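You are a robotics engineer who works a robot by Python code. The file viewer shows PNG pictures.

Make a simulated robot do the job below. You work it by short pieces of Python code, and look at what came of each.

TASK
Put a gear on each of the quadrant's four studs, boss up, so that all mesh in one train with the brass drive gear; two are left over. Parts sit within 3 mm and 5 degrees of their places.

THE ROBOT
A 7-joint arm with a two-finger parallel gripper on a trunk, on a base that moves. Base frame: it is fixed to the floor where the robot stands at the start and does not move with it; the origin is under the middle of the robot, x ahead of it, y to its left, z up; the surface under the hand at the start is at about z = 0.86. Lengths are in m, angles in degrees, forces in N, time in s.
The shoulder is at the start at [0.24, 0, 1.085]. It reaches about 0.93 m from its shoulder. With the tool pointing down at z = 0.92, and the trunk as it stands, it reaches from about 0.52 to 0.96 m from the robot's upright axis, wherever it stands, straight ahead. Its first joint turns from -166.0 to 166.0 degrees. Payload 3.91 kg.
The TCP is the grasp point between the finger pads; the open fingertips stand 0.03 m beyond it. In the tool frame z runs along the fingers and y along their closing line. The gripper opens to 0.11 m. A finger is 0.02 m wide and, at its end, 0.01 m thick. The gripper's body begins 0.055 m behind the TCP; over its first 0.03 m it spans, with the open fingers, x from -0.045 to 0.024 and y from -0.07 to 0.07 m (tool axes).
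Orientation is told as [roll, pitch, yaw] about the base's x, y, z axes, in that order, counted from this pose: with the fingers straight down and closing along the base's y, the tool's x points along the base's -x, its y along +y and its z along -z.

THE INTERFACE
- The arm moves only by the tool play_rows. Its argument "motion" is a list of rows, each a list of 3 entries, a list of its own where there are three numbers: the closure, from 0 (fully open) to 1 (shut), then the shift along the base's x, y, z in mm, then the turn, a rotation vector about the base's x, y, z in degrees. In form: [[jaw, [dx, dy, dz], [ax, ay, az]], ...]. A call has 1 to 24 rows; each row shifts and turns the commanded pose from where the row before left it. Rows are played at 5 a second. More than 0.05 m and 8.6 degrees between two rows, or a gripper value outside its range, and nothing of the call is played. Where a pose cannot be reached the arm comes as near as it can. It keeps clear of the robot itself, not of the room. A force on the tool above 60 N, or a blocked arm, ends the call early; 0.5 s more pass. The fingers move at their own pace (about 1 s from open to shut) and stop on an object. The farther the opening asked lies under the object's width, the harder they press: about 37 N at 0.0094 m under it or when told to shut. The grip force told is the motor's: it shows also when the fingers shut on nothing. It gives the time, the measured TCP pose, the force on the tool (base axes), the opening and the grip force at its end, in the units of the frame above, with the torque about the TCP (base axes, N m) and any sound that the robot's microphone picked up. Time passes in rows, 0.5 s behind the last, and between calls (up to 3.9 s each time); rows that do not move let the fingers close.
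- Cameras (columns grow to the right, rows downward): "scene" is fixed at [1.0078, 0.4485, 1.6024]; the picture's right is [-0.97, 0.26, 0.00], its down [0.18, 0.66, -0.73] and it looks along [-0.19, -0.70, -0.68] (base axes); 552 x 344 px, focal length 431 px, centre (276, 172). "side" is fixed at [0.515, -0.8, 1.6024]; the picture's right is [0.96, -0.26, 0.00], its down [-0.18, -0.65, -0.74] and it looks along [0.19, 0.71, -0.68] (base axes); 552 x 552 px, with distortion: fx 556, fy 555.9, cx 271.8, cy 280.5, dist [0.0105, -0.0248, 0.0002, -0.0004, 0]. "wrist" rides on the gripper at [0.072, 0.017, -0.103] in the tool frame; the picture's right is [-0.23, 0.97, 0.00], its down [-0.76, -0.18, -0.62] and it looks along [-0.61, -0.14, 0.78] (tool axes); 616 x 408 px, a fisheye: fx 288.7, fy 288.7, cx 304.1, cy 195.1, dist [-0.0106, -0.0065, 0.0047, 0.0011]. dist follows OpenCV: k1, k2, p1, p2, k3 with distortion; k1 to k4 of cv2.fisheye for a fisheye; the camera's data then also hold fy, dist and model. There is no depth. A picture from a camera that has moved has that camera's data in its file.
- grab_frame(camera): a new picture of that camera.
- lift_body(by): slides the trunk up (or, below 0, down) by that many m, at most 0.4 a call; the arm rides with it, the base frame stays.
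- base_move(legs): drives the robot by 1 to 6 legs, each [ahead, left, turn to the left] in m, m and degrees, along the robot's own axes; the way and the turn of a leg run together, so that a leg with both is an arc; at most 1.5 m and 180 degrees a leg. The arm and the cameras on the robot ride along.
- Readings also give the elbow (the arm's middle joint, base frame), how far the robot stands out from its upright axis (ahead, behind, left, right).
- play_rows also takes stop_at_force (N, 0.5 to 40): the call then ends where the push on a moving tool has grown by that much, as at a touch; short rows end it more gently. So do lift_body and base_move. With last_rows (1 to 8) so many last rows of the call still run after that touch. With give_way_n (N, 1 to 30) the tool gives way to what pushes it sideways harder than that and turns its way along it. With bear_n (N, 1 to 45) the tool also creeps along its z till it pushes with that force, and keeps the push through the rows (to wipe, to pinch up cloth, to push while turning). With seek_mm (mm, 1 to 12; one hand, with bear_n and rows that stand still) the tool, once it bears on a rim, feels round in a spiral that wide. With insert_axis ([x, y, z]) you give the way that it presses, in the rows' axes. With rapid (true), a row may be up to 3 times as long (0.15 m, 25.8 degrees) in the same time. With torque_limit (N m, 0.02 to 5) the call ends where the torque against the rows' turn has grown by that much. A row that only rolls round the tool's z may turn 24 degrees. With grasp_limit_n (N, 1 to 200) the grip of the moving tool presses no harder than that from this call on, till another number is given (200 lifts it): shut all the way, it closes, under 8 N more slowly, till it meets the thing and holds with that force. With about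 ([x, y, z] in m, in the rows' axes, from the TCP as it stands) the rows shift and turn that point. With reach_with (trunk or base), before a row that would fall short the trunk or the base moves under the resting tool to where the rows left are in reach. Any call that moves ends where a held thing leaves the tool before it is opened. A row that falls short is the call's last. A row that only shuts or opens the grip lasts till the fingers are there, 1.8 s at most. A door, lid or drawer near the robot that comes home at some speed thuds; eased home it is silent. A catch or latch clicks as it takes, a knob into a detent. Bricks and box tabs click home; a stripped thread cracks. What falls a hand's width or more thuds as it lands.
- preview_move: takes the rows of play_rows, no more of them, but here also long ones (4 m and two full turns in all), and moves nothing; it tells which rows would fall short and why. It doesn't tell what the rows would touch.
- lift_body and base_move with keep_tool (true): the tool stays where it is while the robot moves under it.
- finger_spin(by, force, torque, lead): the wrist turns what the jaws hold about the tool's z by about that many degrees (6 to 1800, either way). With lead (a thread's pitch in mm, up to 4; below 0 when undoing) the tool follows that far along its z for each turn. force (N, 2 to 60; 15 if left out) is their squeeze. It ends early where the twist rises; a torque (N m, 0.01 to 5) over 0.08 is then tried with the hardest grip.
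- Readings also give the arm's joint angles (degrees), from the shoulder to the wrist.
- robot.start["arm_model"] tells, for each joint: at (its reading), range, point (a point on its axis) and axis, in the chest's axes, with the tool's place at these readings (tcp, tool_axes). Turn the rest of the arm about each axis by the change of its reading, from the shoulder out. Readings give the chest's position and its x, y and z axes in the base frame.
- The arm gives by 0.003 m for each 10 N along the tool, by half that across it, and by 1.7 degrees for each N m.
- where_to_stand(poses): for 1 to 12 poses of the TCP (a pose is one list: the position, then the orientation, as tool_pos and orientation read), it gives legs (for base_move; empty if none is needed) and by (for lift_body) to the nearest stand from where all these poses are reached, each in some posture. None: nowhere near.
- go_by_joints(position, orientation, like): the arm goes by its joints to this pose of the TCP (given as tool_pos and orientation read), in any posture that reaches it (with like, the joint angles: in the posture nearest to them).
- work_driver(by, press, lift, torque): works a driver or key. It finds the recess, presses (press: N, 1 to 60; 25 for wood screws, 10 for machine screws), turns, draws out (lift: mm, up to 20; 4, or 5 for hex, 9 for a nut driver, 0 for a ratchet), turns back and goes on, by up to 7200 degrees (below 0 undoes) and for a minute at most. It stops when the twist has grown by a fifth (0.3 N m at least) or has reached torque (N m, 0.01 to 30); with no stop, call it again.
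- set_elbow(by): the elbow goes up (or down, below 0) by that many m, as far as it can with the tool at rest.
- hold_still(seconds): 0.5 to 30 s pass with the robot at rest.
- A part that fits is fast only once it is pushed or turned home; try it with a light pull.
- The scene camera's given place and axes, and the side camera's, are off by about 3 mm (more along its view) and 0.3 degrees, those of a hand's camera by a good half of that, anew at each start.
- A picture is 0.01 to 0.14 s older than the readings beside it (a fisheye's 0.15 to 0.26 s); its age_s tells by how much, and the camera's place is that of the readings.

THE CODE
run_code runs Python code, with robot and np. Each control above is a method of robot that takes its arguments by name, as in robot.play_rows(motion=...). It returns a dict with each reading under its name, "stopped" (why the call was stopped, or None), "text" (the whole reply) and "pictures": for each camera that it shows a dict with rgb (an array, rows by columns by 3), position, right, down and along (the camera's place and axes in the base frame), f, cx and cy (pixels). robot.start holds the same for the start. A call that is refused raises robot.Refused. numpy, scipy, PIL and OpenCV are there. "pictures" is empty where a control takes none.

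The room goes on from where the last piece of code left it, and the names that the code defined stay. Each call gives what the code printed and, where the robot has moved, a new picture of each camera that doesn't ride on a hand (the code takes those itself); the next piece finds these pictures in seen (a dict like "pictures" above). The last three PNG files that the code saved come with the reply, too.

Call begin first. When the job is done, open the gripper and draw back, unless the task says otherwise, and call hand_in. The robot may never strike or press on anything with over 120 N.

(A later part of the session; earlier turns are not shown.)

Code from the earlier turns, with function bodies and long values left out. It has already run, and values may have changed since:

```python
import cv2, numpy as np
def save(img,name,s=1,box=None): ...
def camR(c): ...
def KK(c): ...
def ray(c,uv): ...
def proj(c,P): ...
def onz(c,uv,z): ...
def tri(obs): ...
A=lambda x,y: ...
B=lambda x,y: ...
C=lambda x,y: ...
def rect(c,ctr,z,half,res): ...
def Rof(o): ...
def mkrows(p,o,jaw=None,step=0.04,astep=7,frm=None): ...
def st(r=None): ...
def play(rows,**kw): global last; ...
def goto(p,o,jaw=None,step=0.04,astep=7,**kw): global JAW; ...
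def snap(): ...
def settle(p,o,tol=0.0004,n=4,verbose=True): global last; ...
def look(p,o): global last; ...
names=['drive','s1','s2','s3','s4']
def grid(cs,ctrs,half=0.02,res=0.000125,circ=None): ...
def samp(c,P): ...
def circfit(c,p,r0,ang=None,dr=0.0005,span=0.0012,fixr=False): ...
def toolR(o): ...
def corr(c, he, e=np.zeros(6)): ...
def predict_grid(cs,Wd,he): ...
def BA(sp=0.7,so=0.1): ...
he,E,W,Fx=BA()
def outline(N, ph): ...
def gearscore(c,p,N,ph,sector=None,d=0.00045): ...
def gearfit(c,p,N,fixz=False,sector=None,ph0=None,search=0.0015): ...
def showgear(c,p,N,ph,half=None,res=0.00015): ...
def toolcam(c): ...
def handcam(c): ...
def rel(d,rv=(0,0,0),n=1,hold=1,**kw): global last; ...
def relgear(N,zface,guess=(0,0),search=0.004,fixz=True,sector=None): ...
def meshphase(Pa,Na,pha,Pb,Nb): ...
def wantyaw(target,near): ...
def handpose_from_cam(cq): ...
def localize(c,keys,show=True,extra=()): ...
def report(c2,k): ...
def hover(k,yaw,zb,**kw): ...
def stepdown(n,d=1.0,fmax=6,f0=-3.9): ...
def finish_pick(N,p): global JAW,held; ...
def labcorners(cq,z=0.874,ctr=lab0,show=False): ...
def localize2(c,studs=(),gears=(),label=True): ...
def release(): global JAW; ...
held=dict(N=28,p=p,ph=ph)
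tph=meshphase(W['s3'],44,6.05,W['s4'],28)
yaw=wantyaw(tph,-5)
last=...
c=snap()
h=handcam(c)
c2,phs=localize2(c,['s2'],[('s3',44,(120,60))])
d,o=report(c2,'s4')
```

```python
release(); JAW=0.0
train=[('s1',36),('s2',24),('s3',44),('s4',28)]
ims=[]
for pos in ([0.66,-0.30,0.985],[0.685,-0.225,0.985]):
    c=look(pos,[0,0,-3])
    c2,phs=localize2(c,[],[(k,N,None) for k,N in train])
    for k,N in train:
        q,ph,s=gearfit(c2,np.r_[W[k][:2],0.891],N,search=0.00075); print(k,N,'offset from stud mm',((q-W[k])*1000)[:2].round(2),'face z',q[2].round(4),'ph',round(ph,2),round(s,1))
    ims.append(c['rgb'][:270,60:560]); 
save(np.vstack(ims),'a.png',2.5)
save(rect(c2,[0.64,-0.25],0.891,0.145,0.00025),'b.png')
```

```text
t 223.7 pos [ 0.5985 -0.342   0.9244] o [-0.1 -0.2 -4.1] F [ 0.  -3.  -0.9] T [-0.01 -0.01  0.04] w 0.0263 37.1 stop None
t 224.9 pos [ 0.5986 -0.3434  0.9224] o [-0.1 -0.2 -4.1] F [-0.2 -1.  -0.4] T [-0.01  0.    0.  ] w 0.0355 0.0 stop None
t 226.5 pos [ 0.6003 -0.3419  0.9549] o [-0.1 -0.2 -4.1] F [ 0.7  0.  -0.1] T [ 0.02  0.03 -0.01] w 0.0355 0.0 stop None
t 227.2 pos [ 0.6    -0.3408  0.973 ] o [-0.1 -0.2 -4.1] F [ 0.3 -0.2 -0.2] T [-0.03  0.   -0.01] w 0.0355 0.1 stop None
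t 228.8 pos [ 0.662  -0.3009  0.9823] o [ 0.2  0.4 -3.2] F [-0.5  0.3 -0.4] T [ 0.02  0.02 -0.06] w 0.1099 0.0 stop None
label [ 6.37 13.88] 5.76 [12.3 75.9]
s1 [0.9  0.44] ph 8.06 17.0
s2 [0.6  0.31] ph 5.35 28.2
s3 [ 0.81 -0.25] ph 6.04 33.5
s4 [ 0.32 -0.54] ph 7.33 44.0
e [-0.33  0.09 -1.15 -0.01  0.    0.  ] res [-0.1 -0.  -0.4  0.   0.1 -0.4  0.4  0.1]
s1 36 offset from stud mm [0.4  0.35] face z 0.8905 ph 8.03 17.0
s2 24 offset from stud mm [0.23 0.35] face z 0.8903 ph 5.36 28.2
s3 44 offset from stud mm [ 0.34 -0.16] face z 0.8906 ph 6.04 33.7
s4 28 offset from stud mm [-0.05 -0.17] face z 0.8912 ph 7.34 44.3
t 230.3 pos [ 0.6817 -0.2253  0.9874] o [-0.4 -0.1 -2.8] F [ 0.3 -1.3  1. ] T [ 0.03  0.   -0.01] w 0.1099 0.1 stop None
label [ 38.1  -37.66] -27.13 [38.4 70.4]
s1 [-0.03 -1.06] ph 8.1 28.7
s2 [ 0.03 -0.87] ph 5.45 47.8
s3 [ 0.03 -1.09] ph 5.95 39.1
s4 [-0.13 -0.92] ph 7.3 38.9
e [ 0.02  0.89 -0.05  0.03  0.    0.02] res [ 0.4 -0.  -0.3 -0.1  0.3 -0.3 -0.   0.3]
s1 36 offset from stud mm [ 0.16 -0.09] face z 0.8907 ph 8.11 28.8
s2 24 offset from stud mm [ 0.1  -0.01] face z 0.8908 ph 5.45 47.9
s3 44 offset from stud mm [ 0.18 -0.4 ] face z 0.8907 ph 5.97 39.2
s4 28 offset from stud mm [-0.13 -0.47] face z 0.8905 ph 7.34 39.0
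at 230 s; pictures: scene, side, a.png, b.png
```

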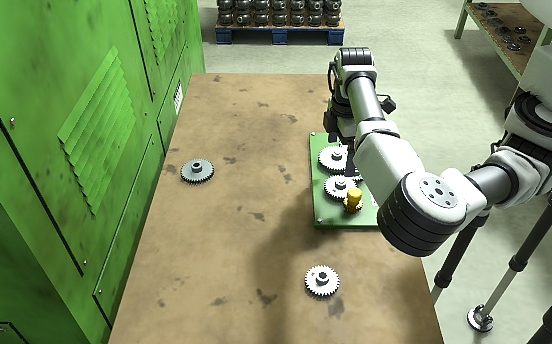

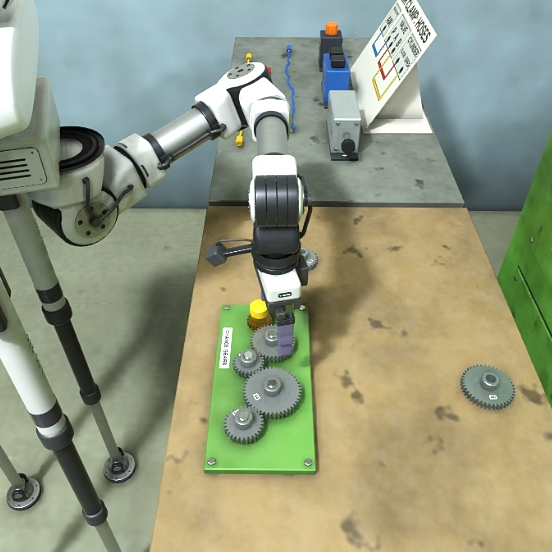

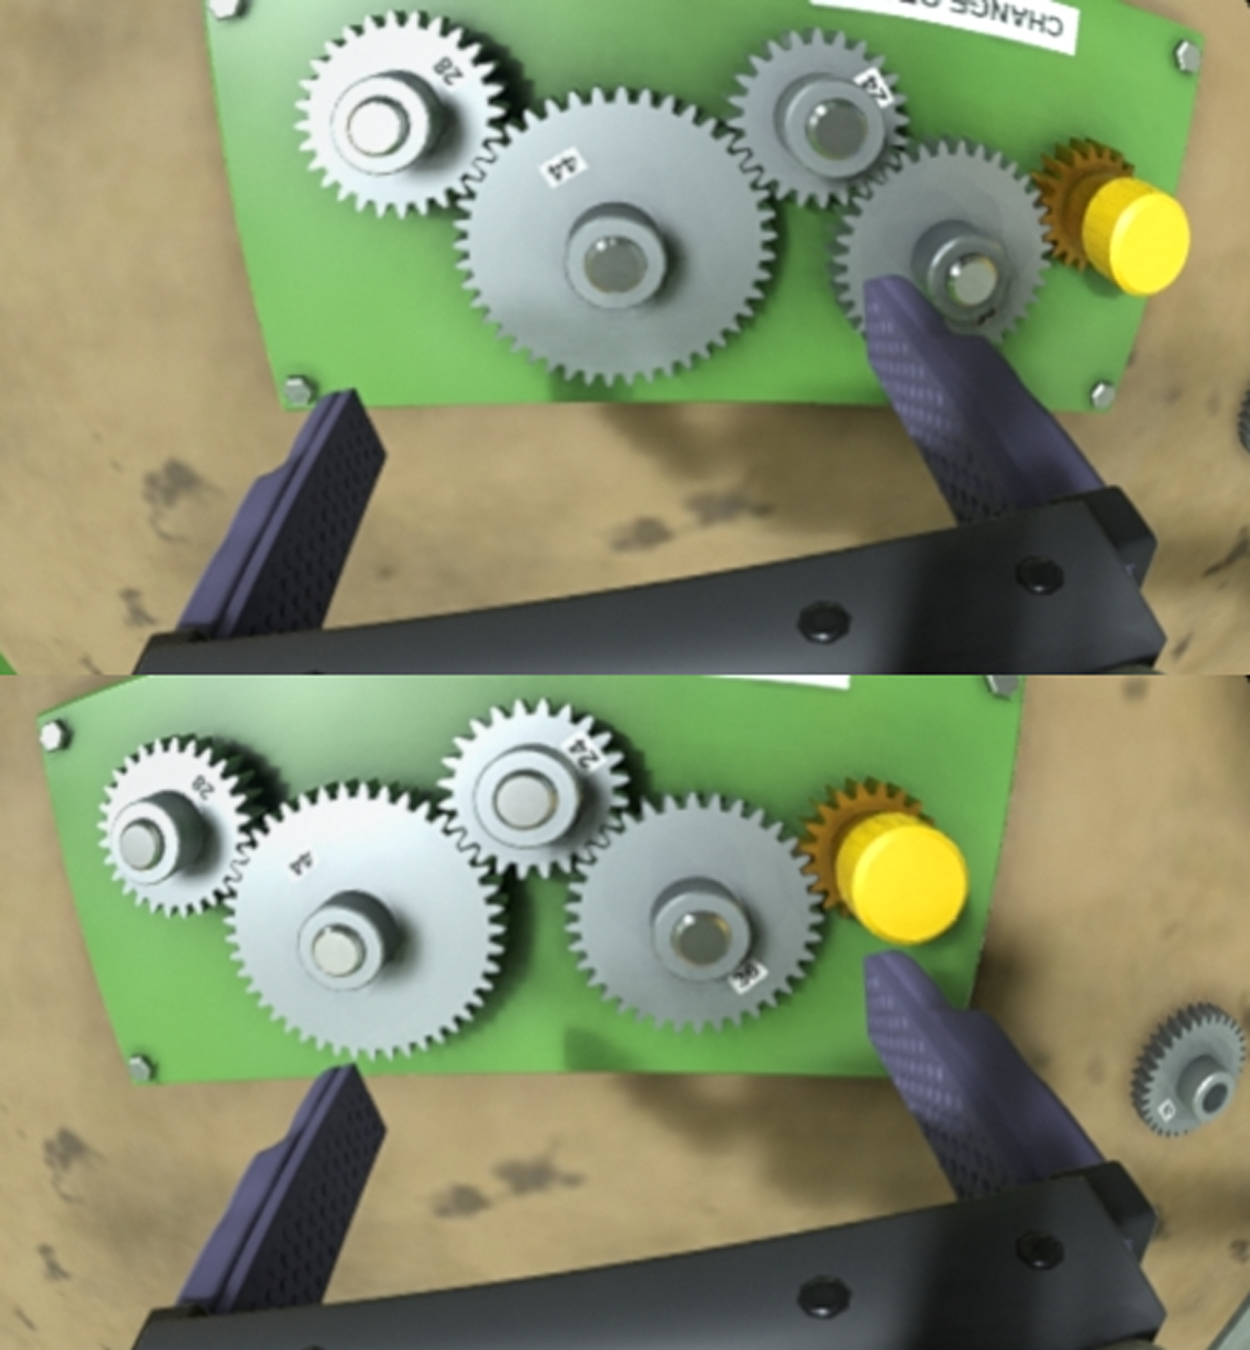

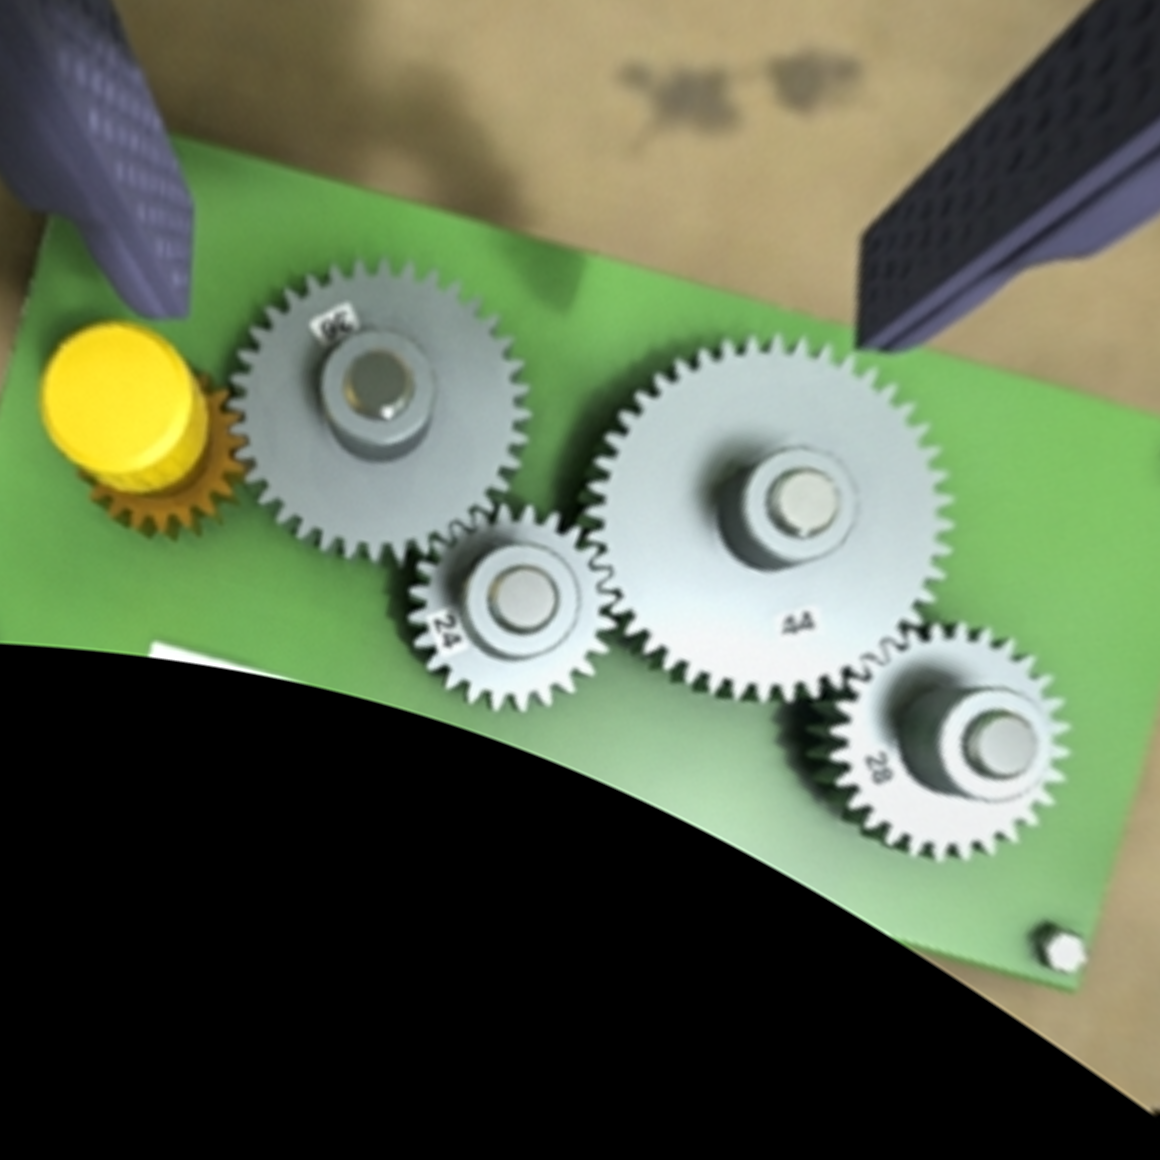

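```python
goto([0.70,-0.225,1.10],[0,0,0],step=0.03)
goto([0.72,-0.25,1.17],[0,0,0],step=0.03)
last=robot.hold_still(seconds=2); st()
s2_=robot.grab_frame(camera='side')['pictures']['side']; s1_=robot.grab_frame(camera='scene')['pictures']['scene']
save(s2_['rgb'],'a.png',4,(190,220,530,490))
c=snap(); save(c['rgb'],'b.png',2)
```

```text
t 231.5 pos [ 0.6999 -0.2234  1.0998] o [ 0.  -0.3  0. ] F [-0.7 -0.2  1.1] T [-0.03  0.01  0.02] w 0.1099 0.0 stop None
t 232.4 pos [ 0.7202 -0.251   1.1698] o [0.3 0.3 0. ] F [-0.1  0.3  0.4] T [0.   0.03 0.01] w 0.1099 0.0 stop None
t 234.4 pos [ 0.7203 -0.251   1.1695] o [0.3 0.3 0. ] F [ 0.8  0.  -0.7] T [0.02 0.05 0.  ] w 0.1099 0.0 stop None
at 234 s; pictures: scene, side, a.png, b.png
```

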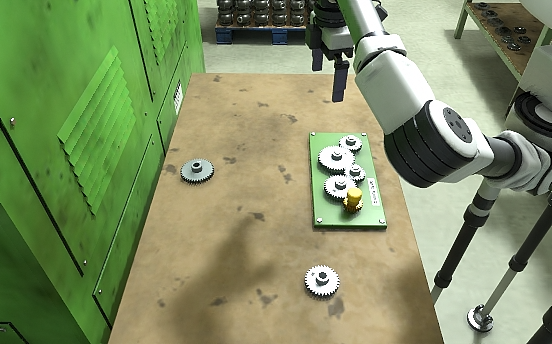

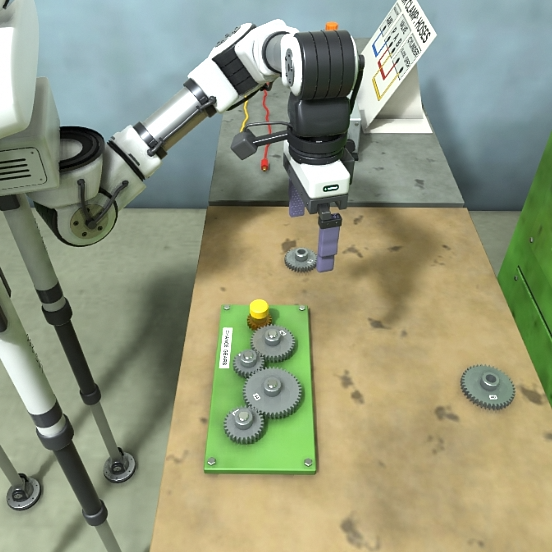

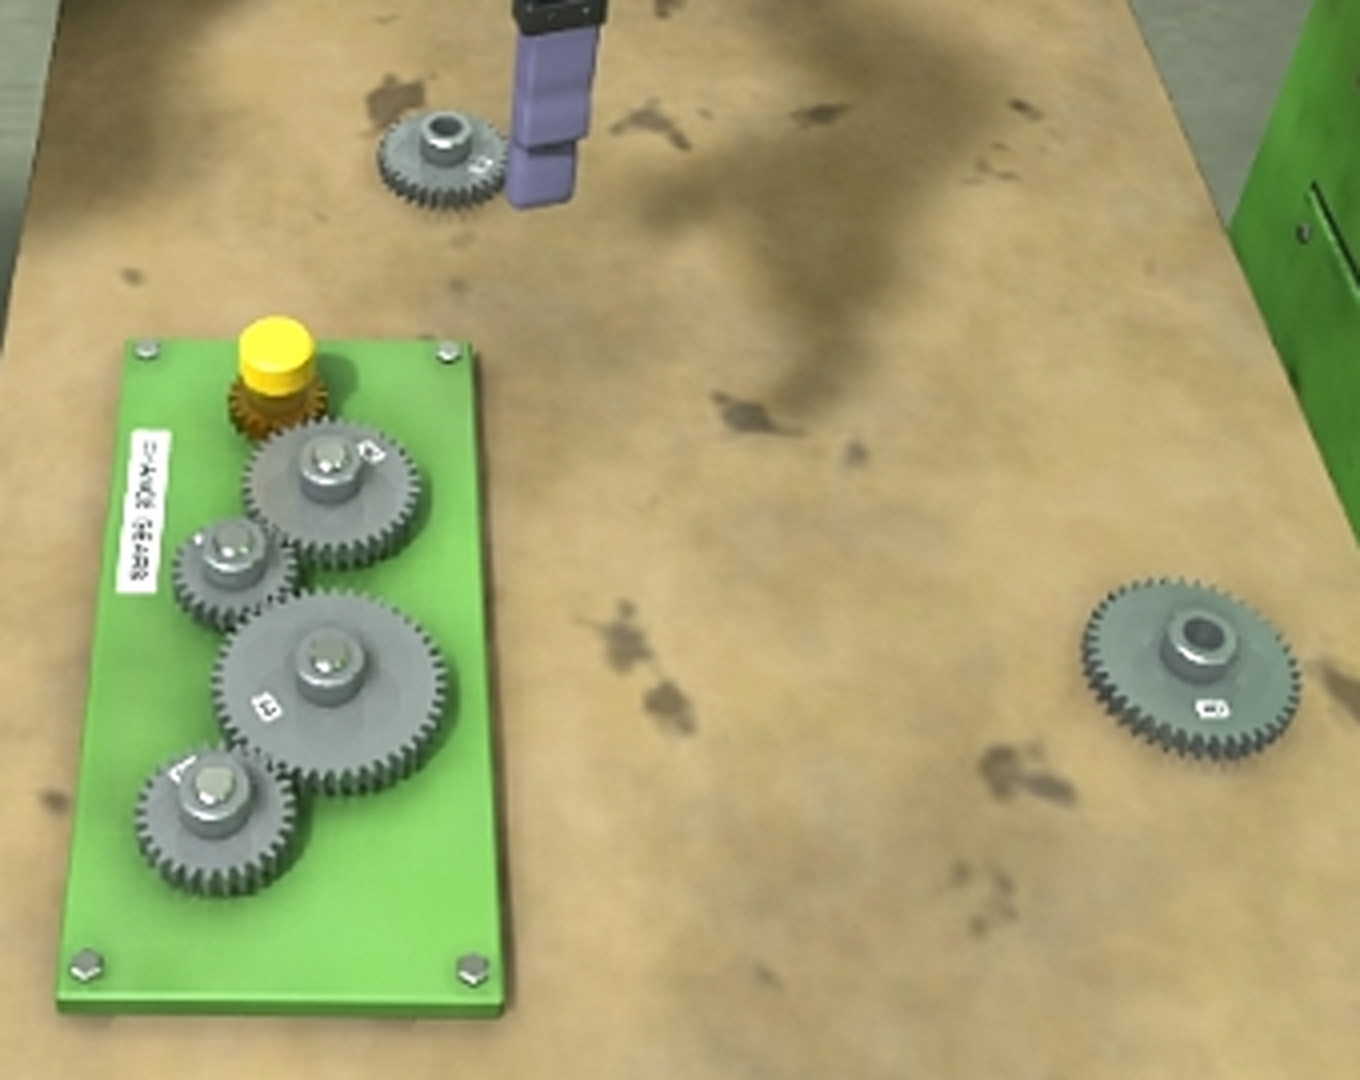

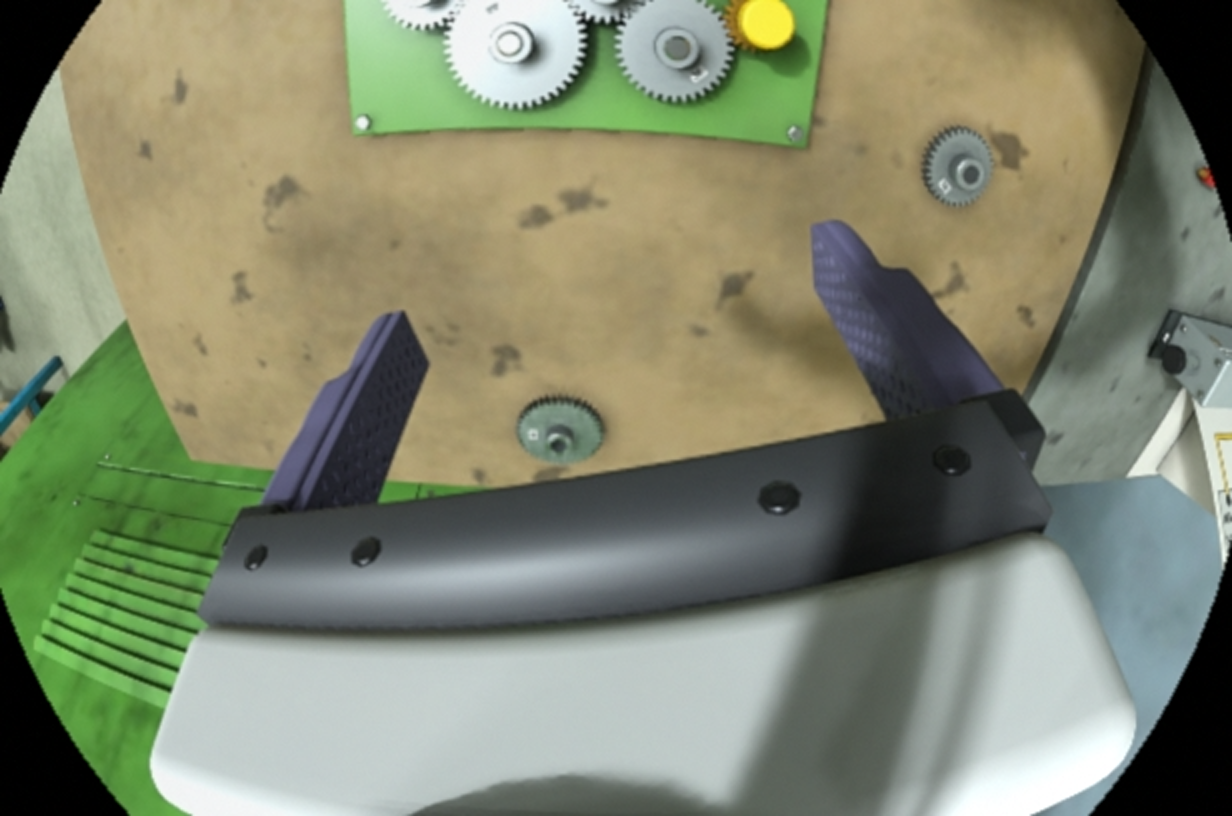

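Request:
hand_in()

```text
Handed in.
```

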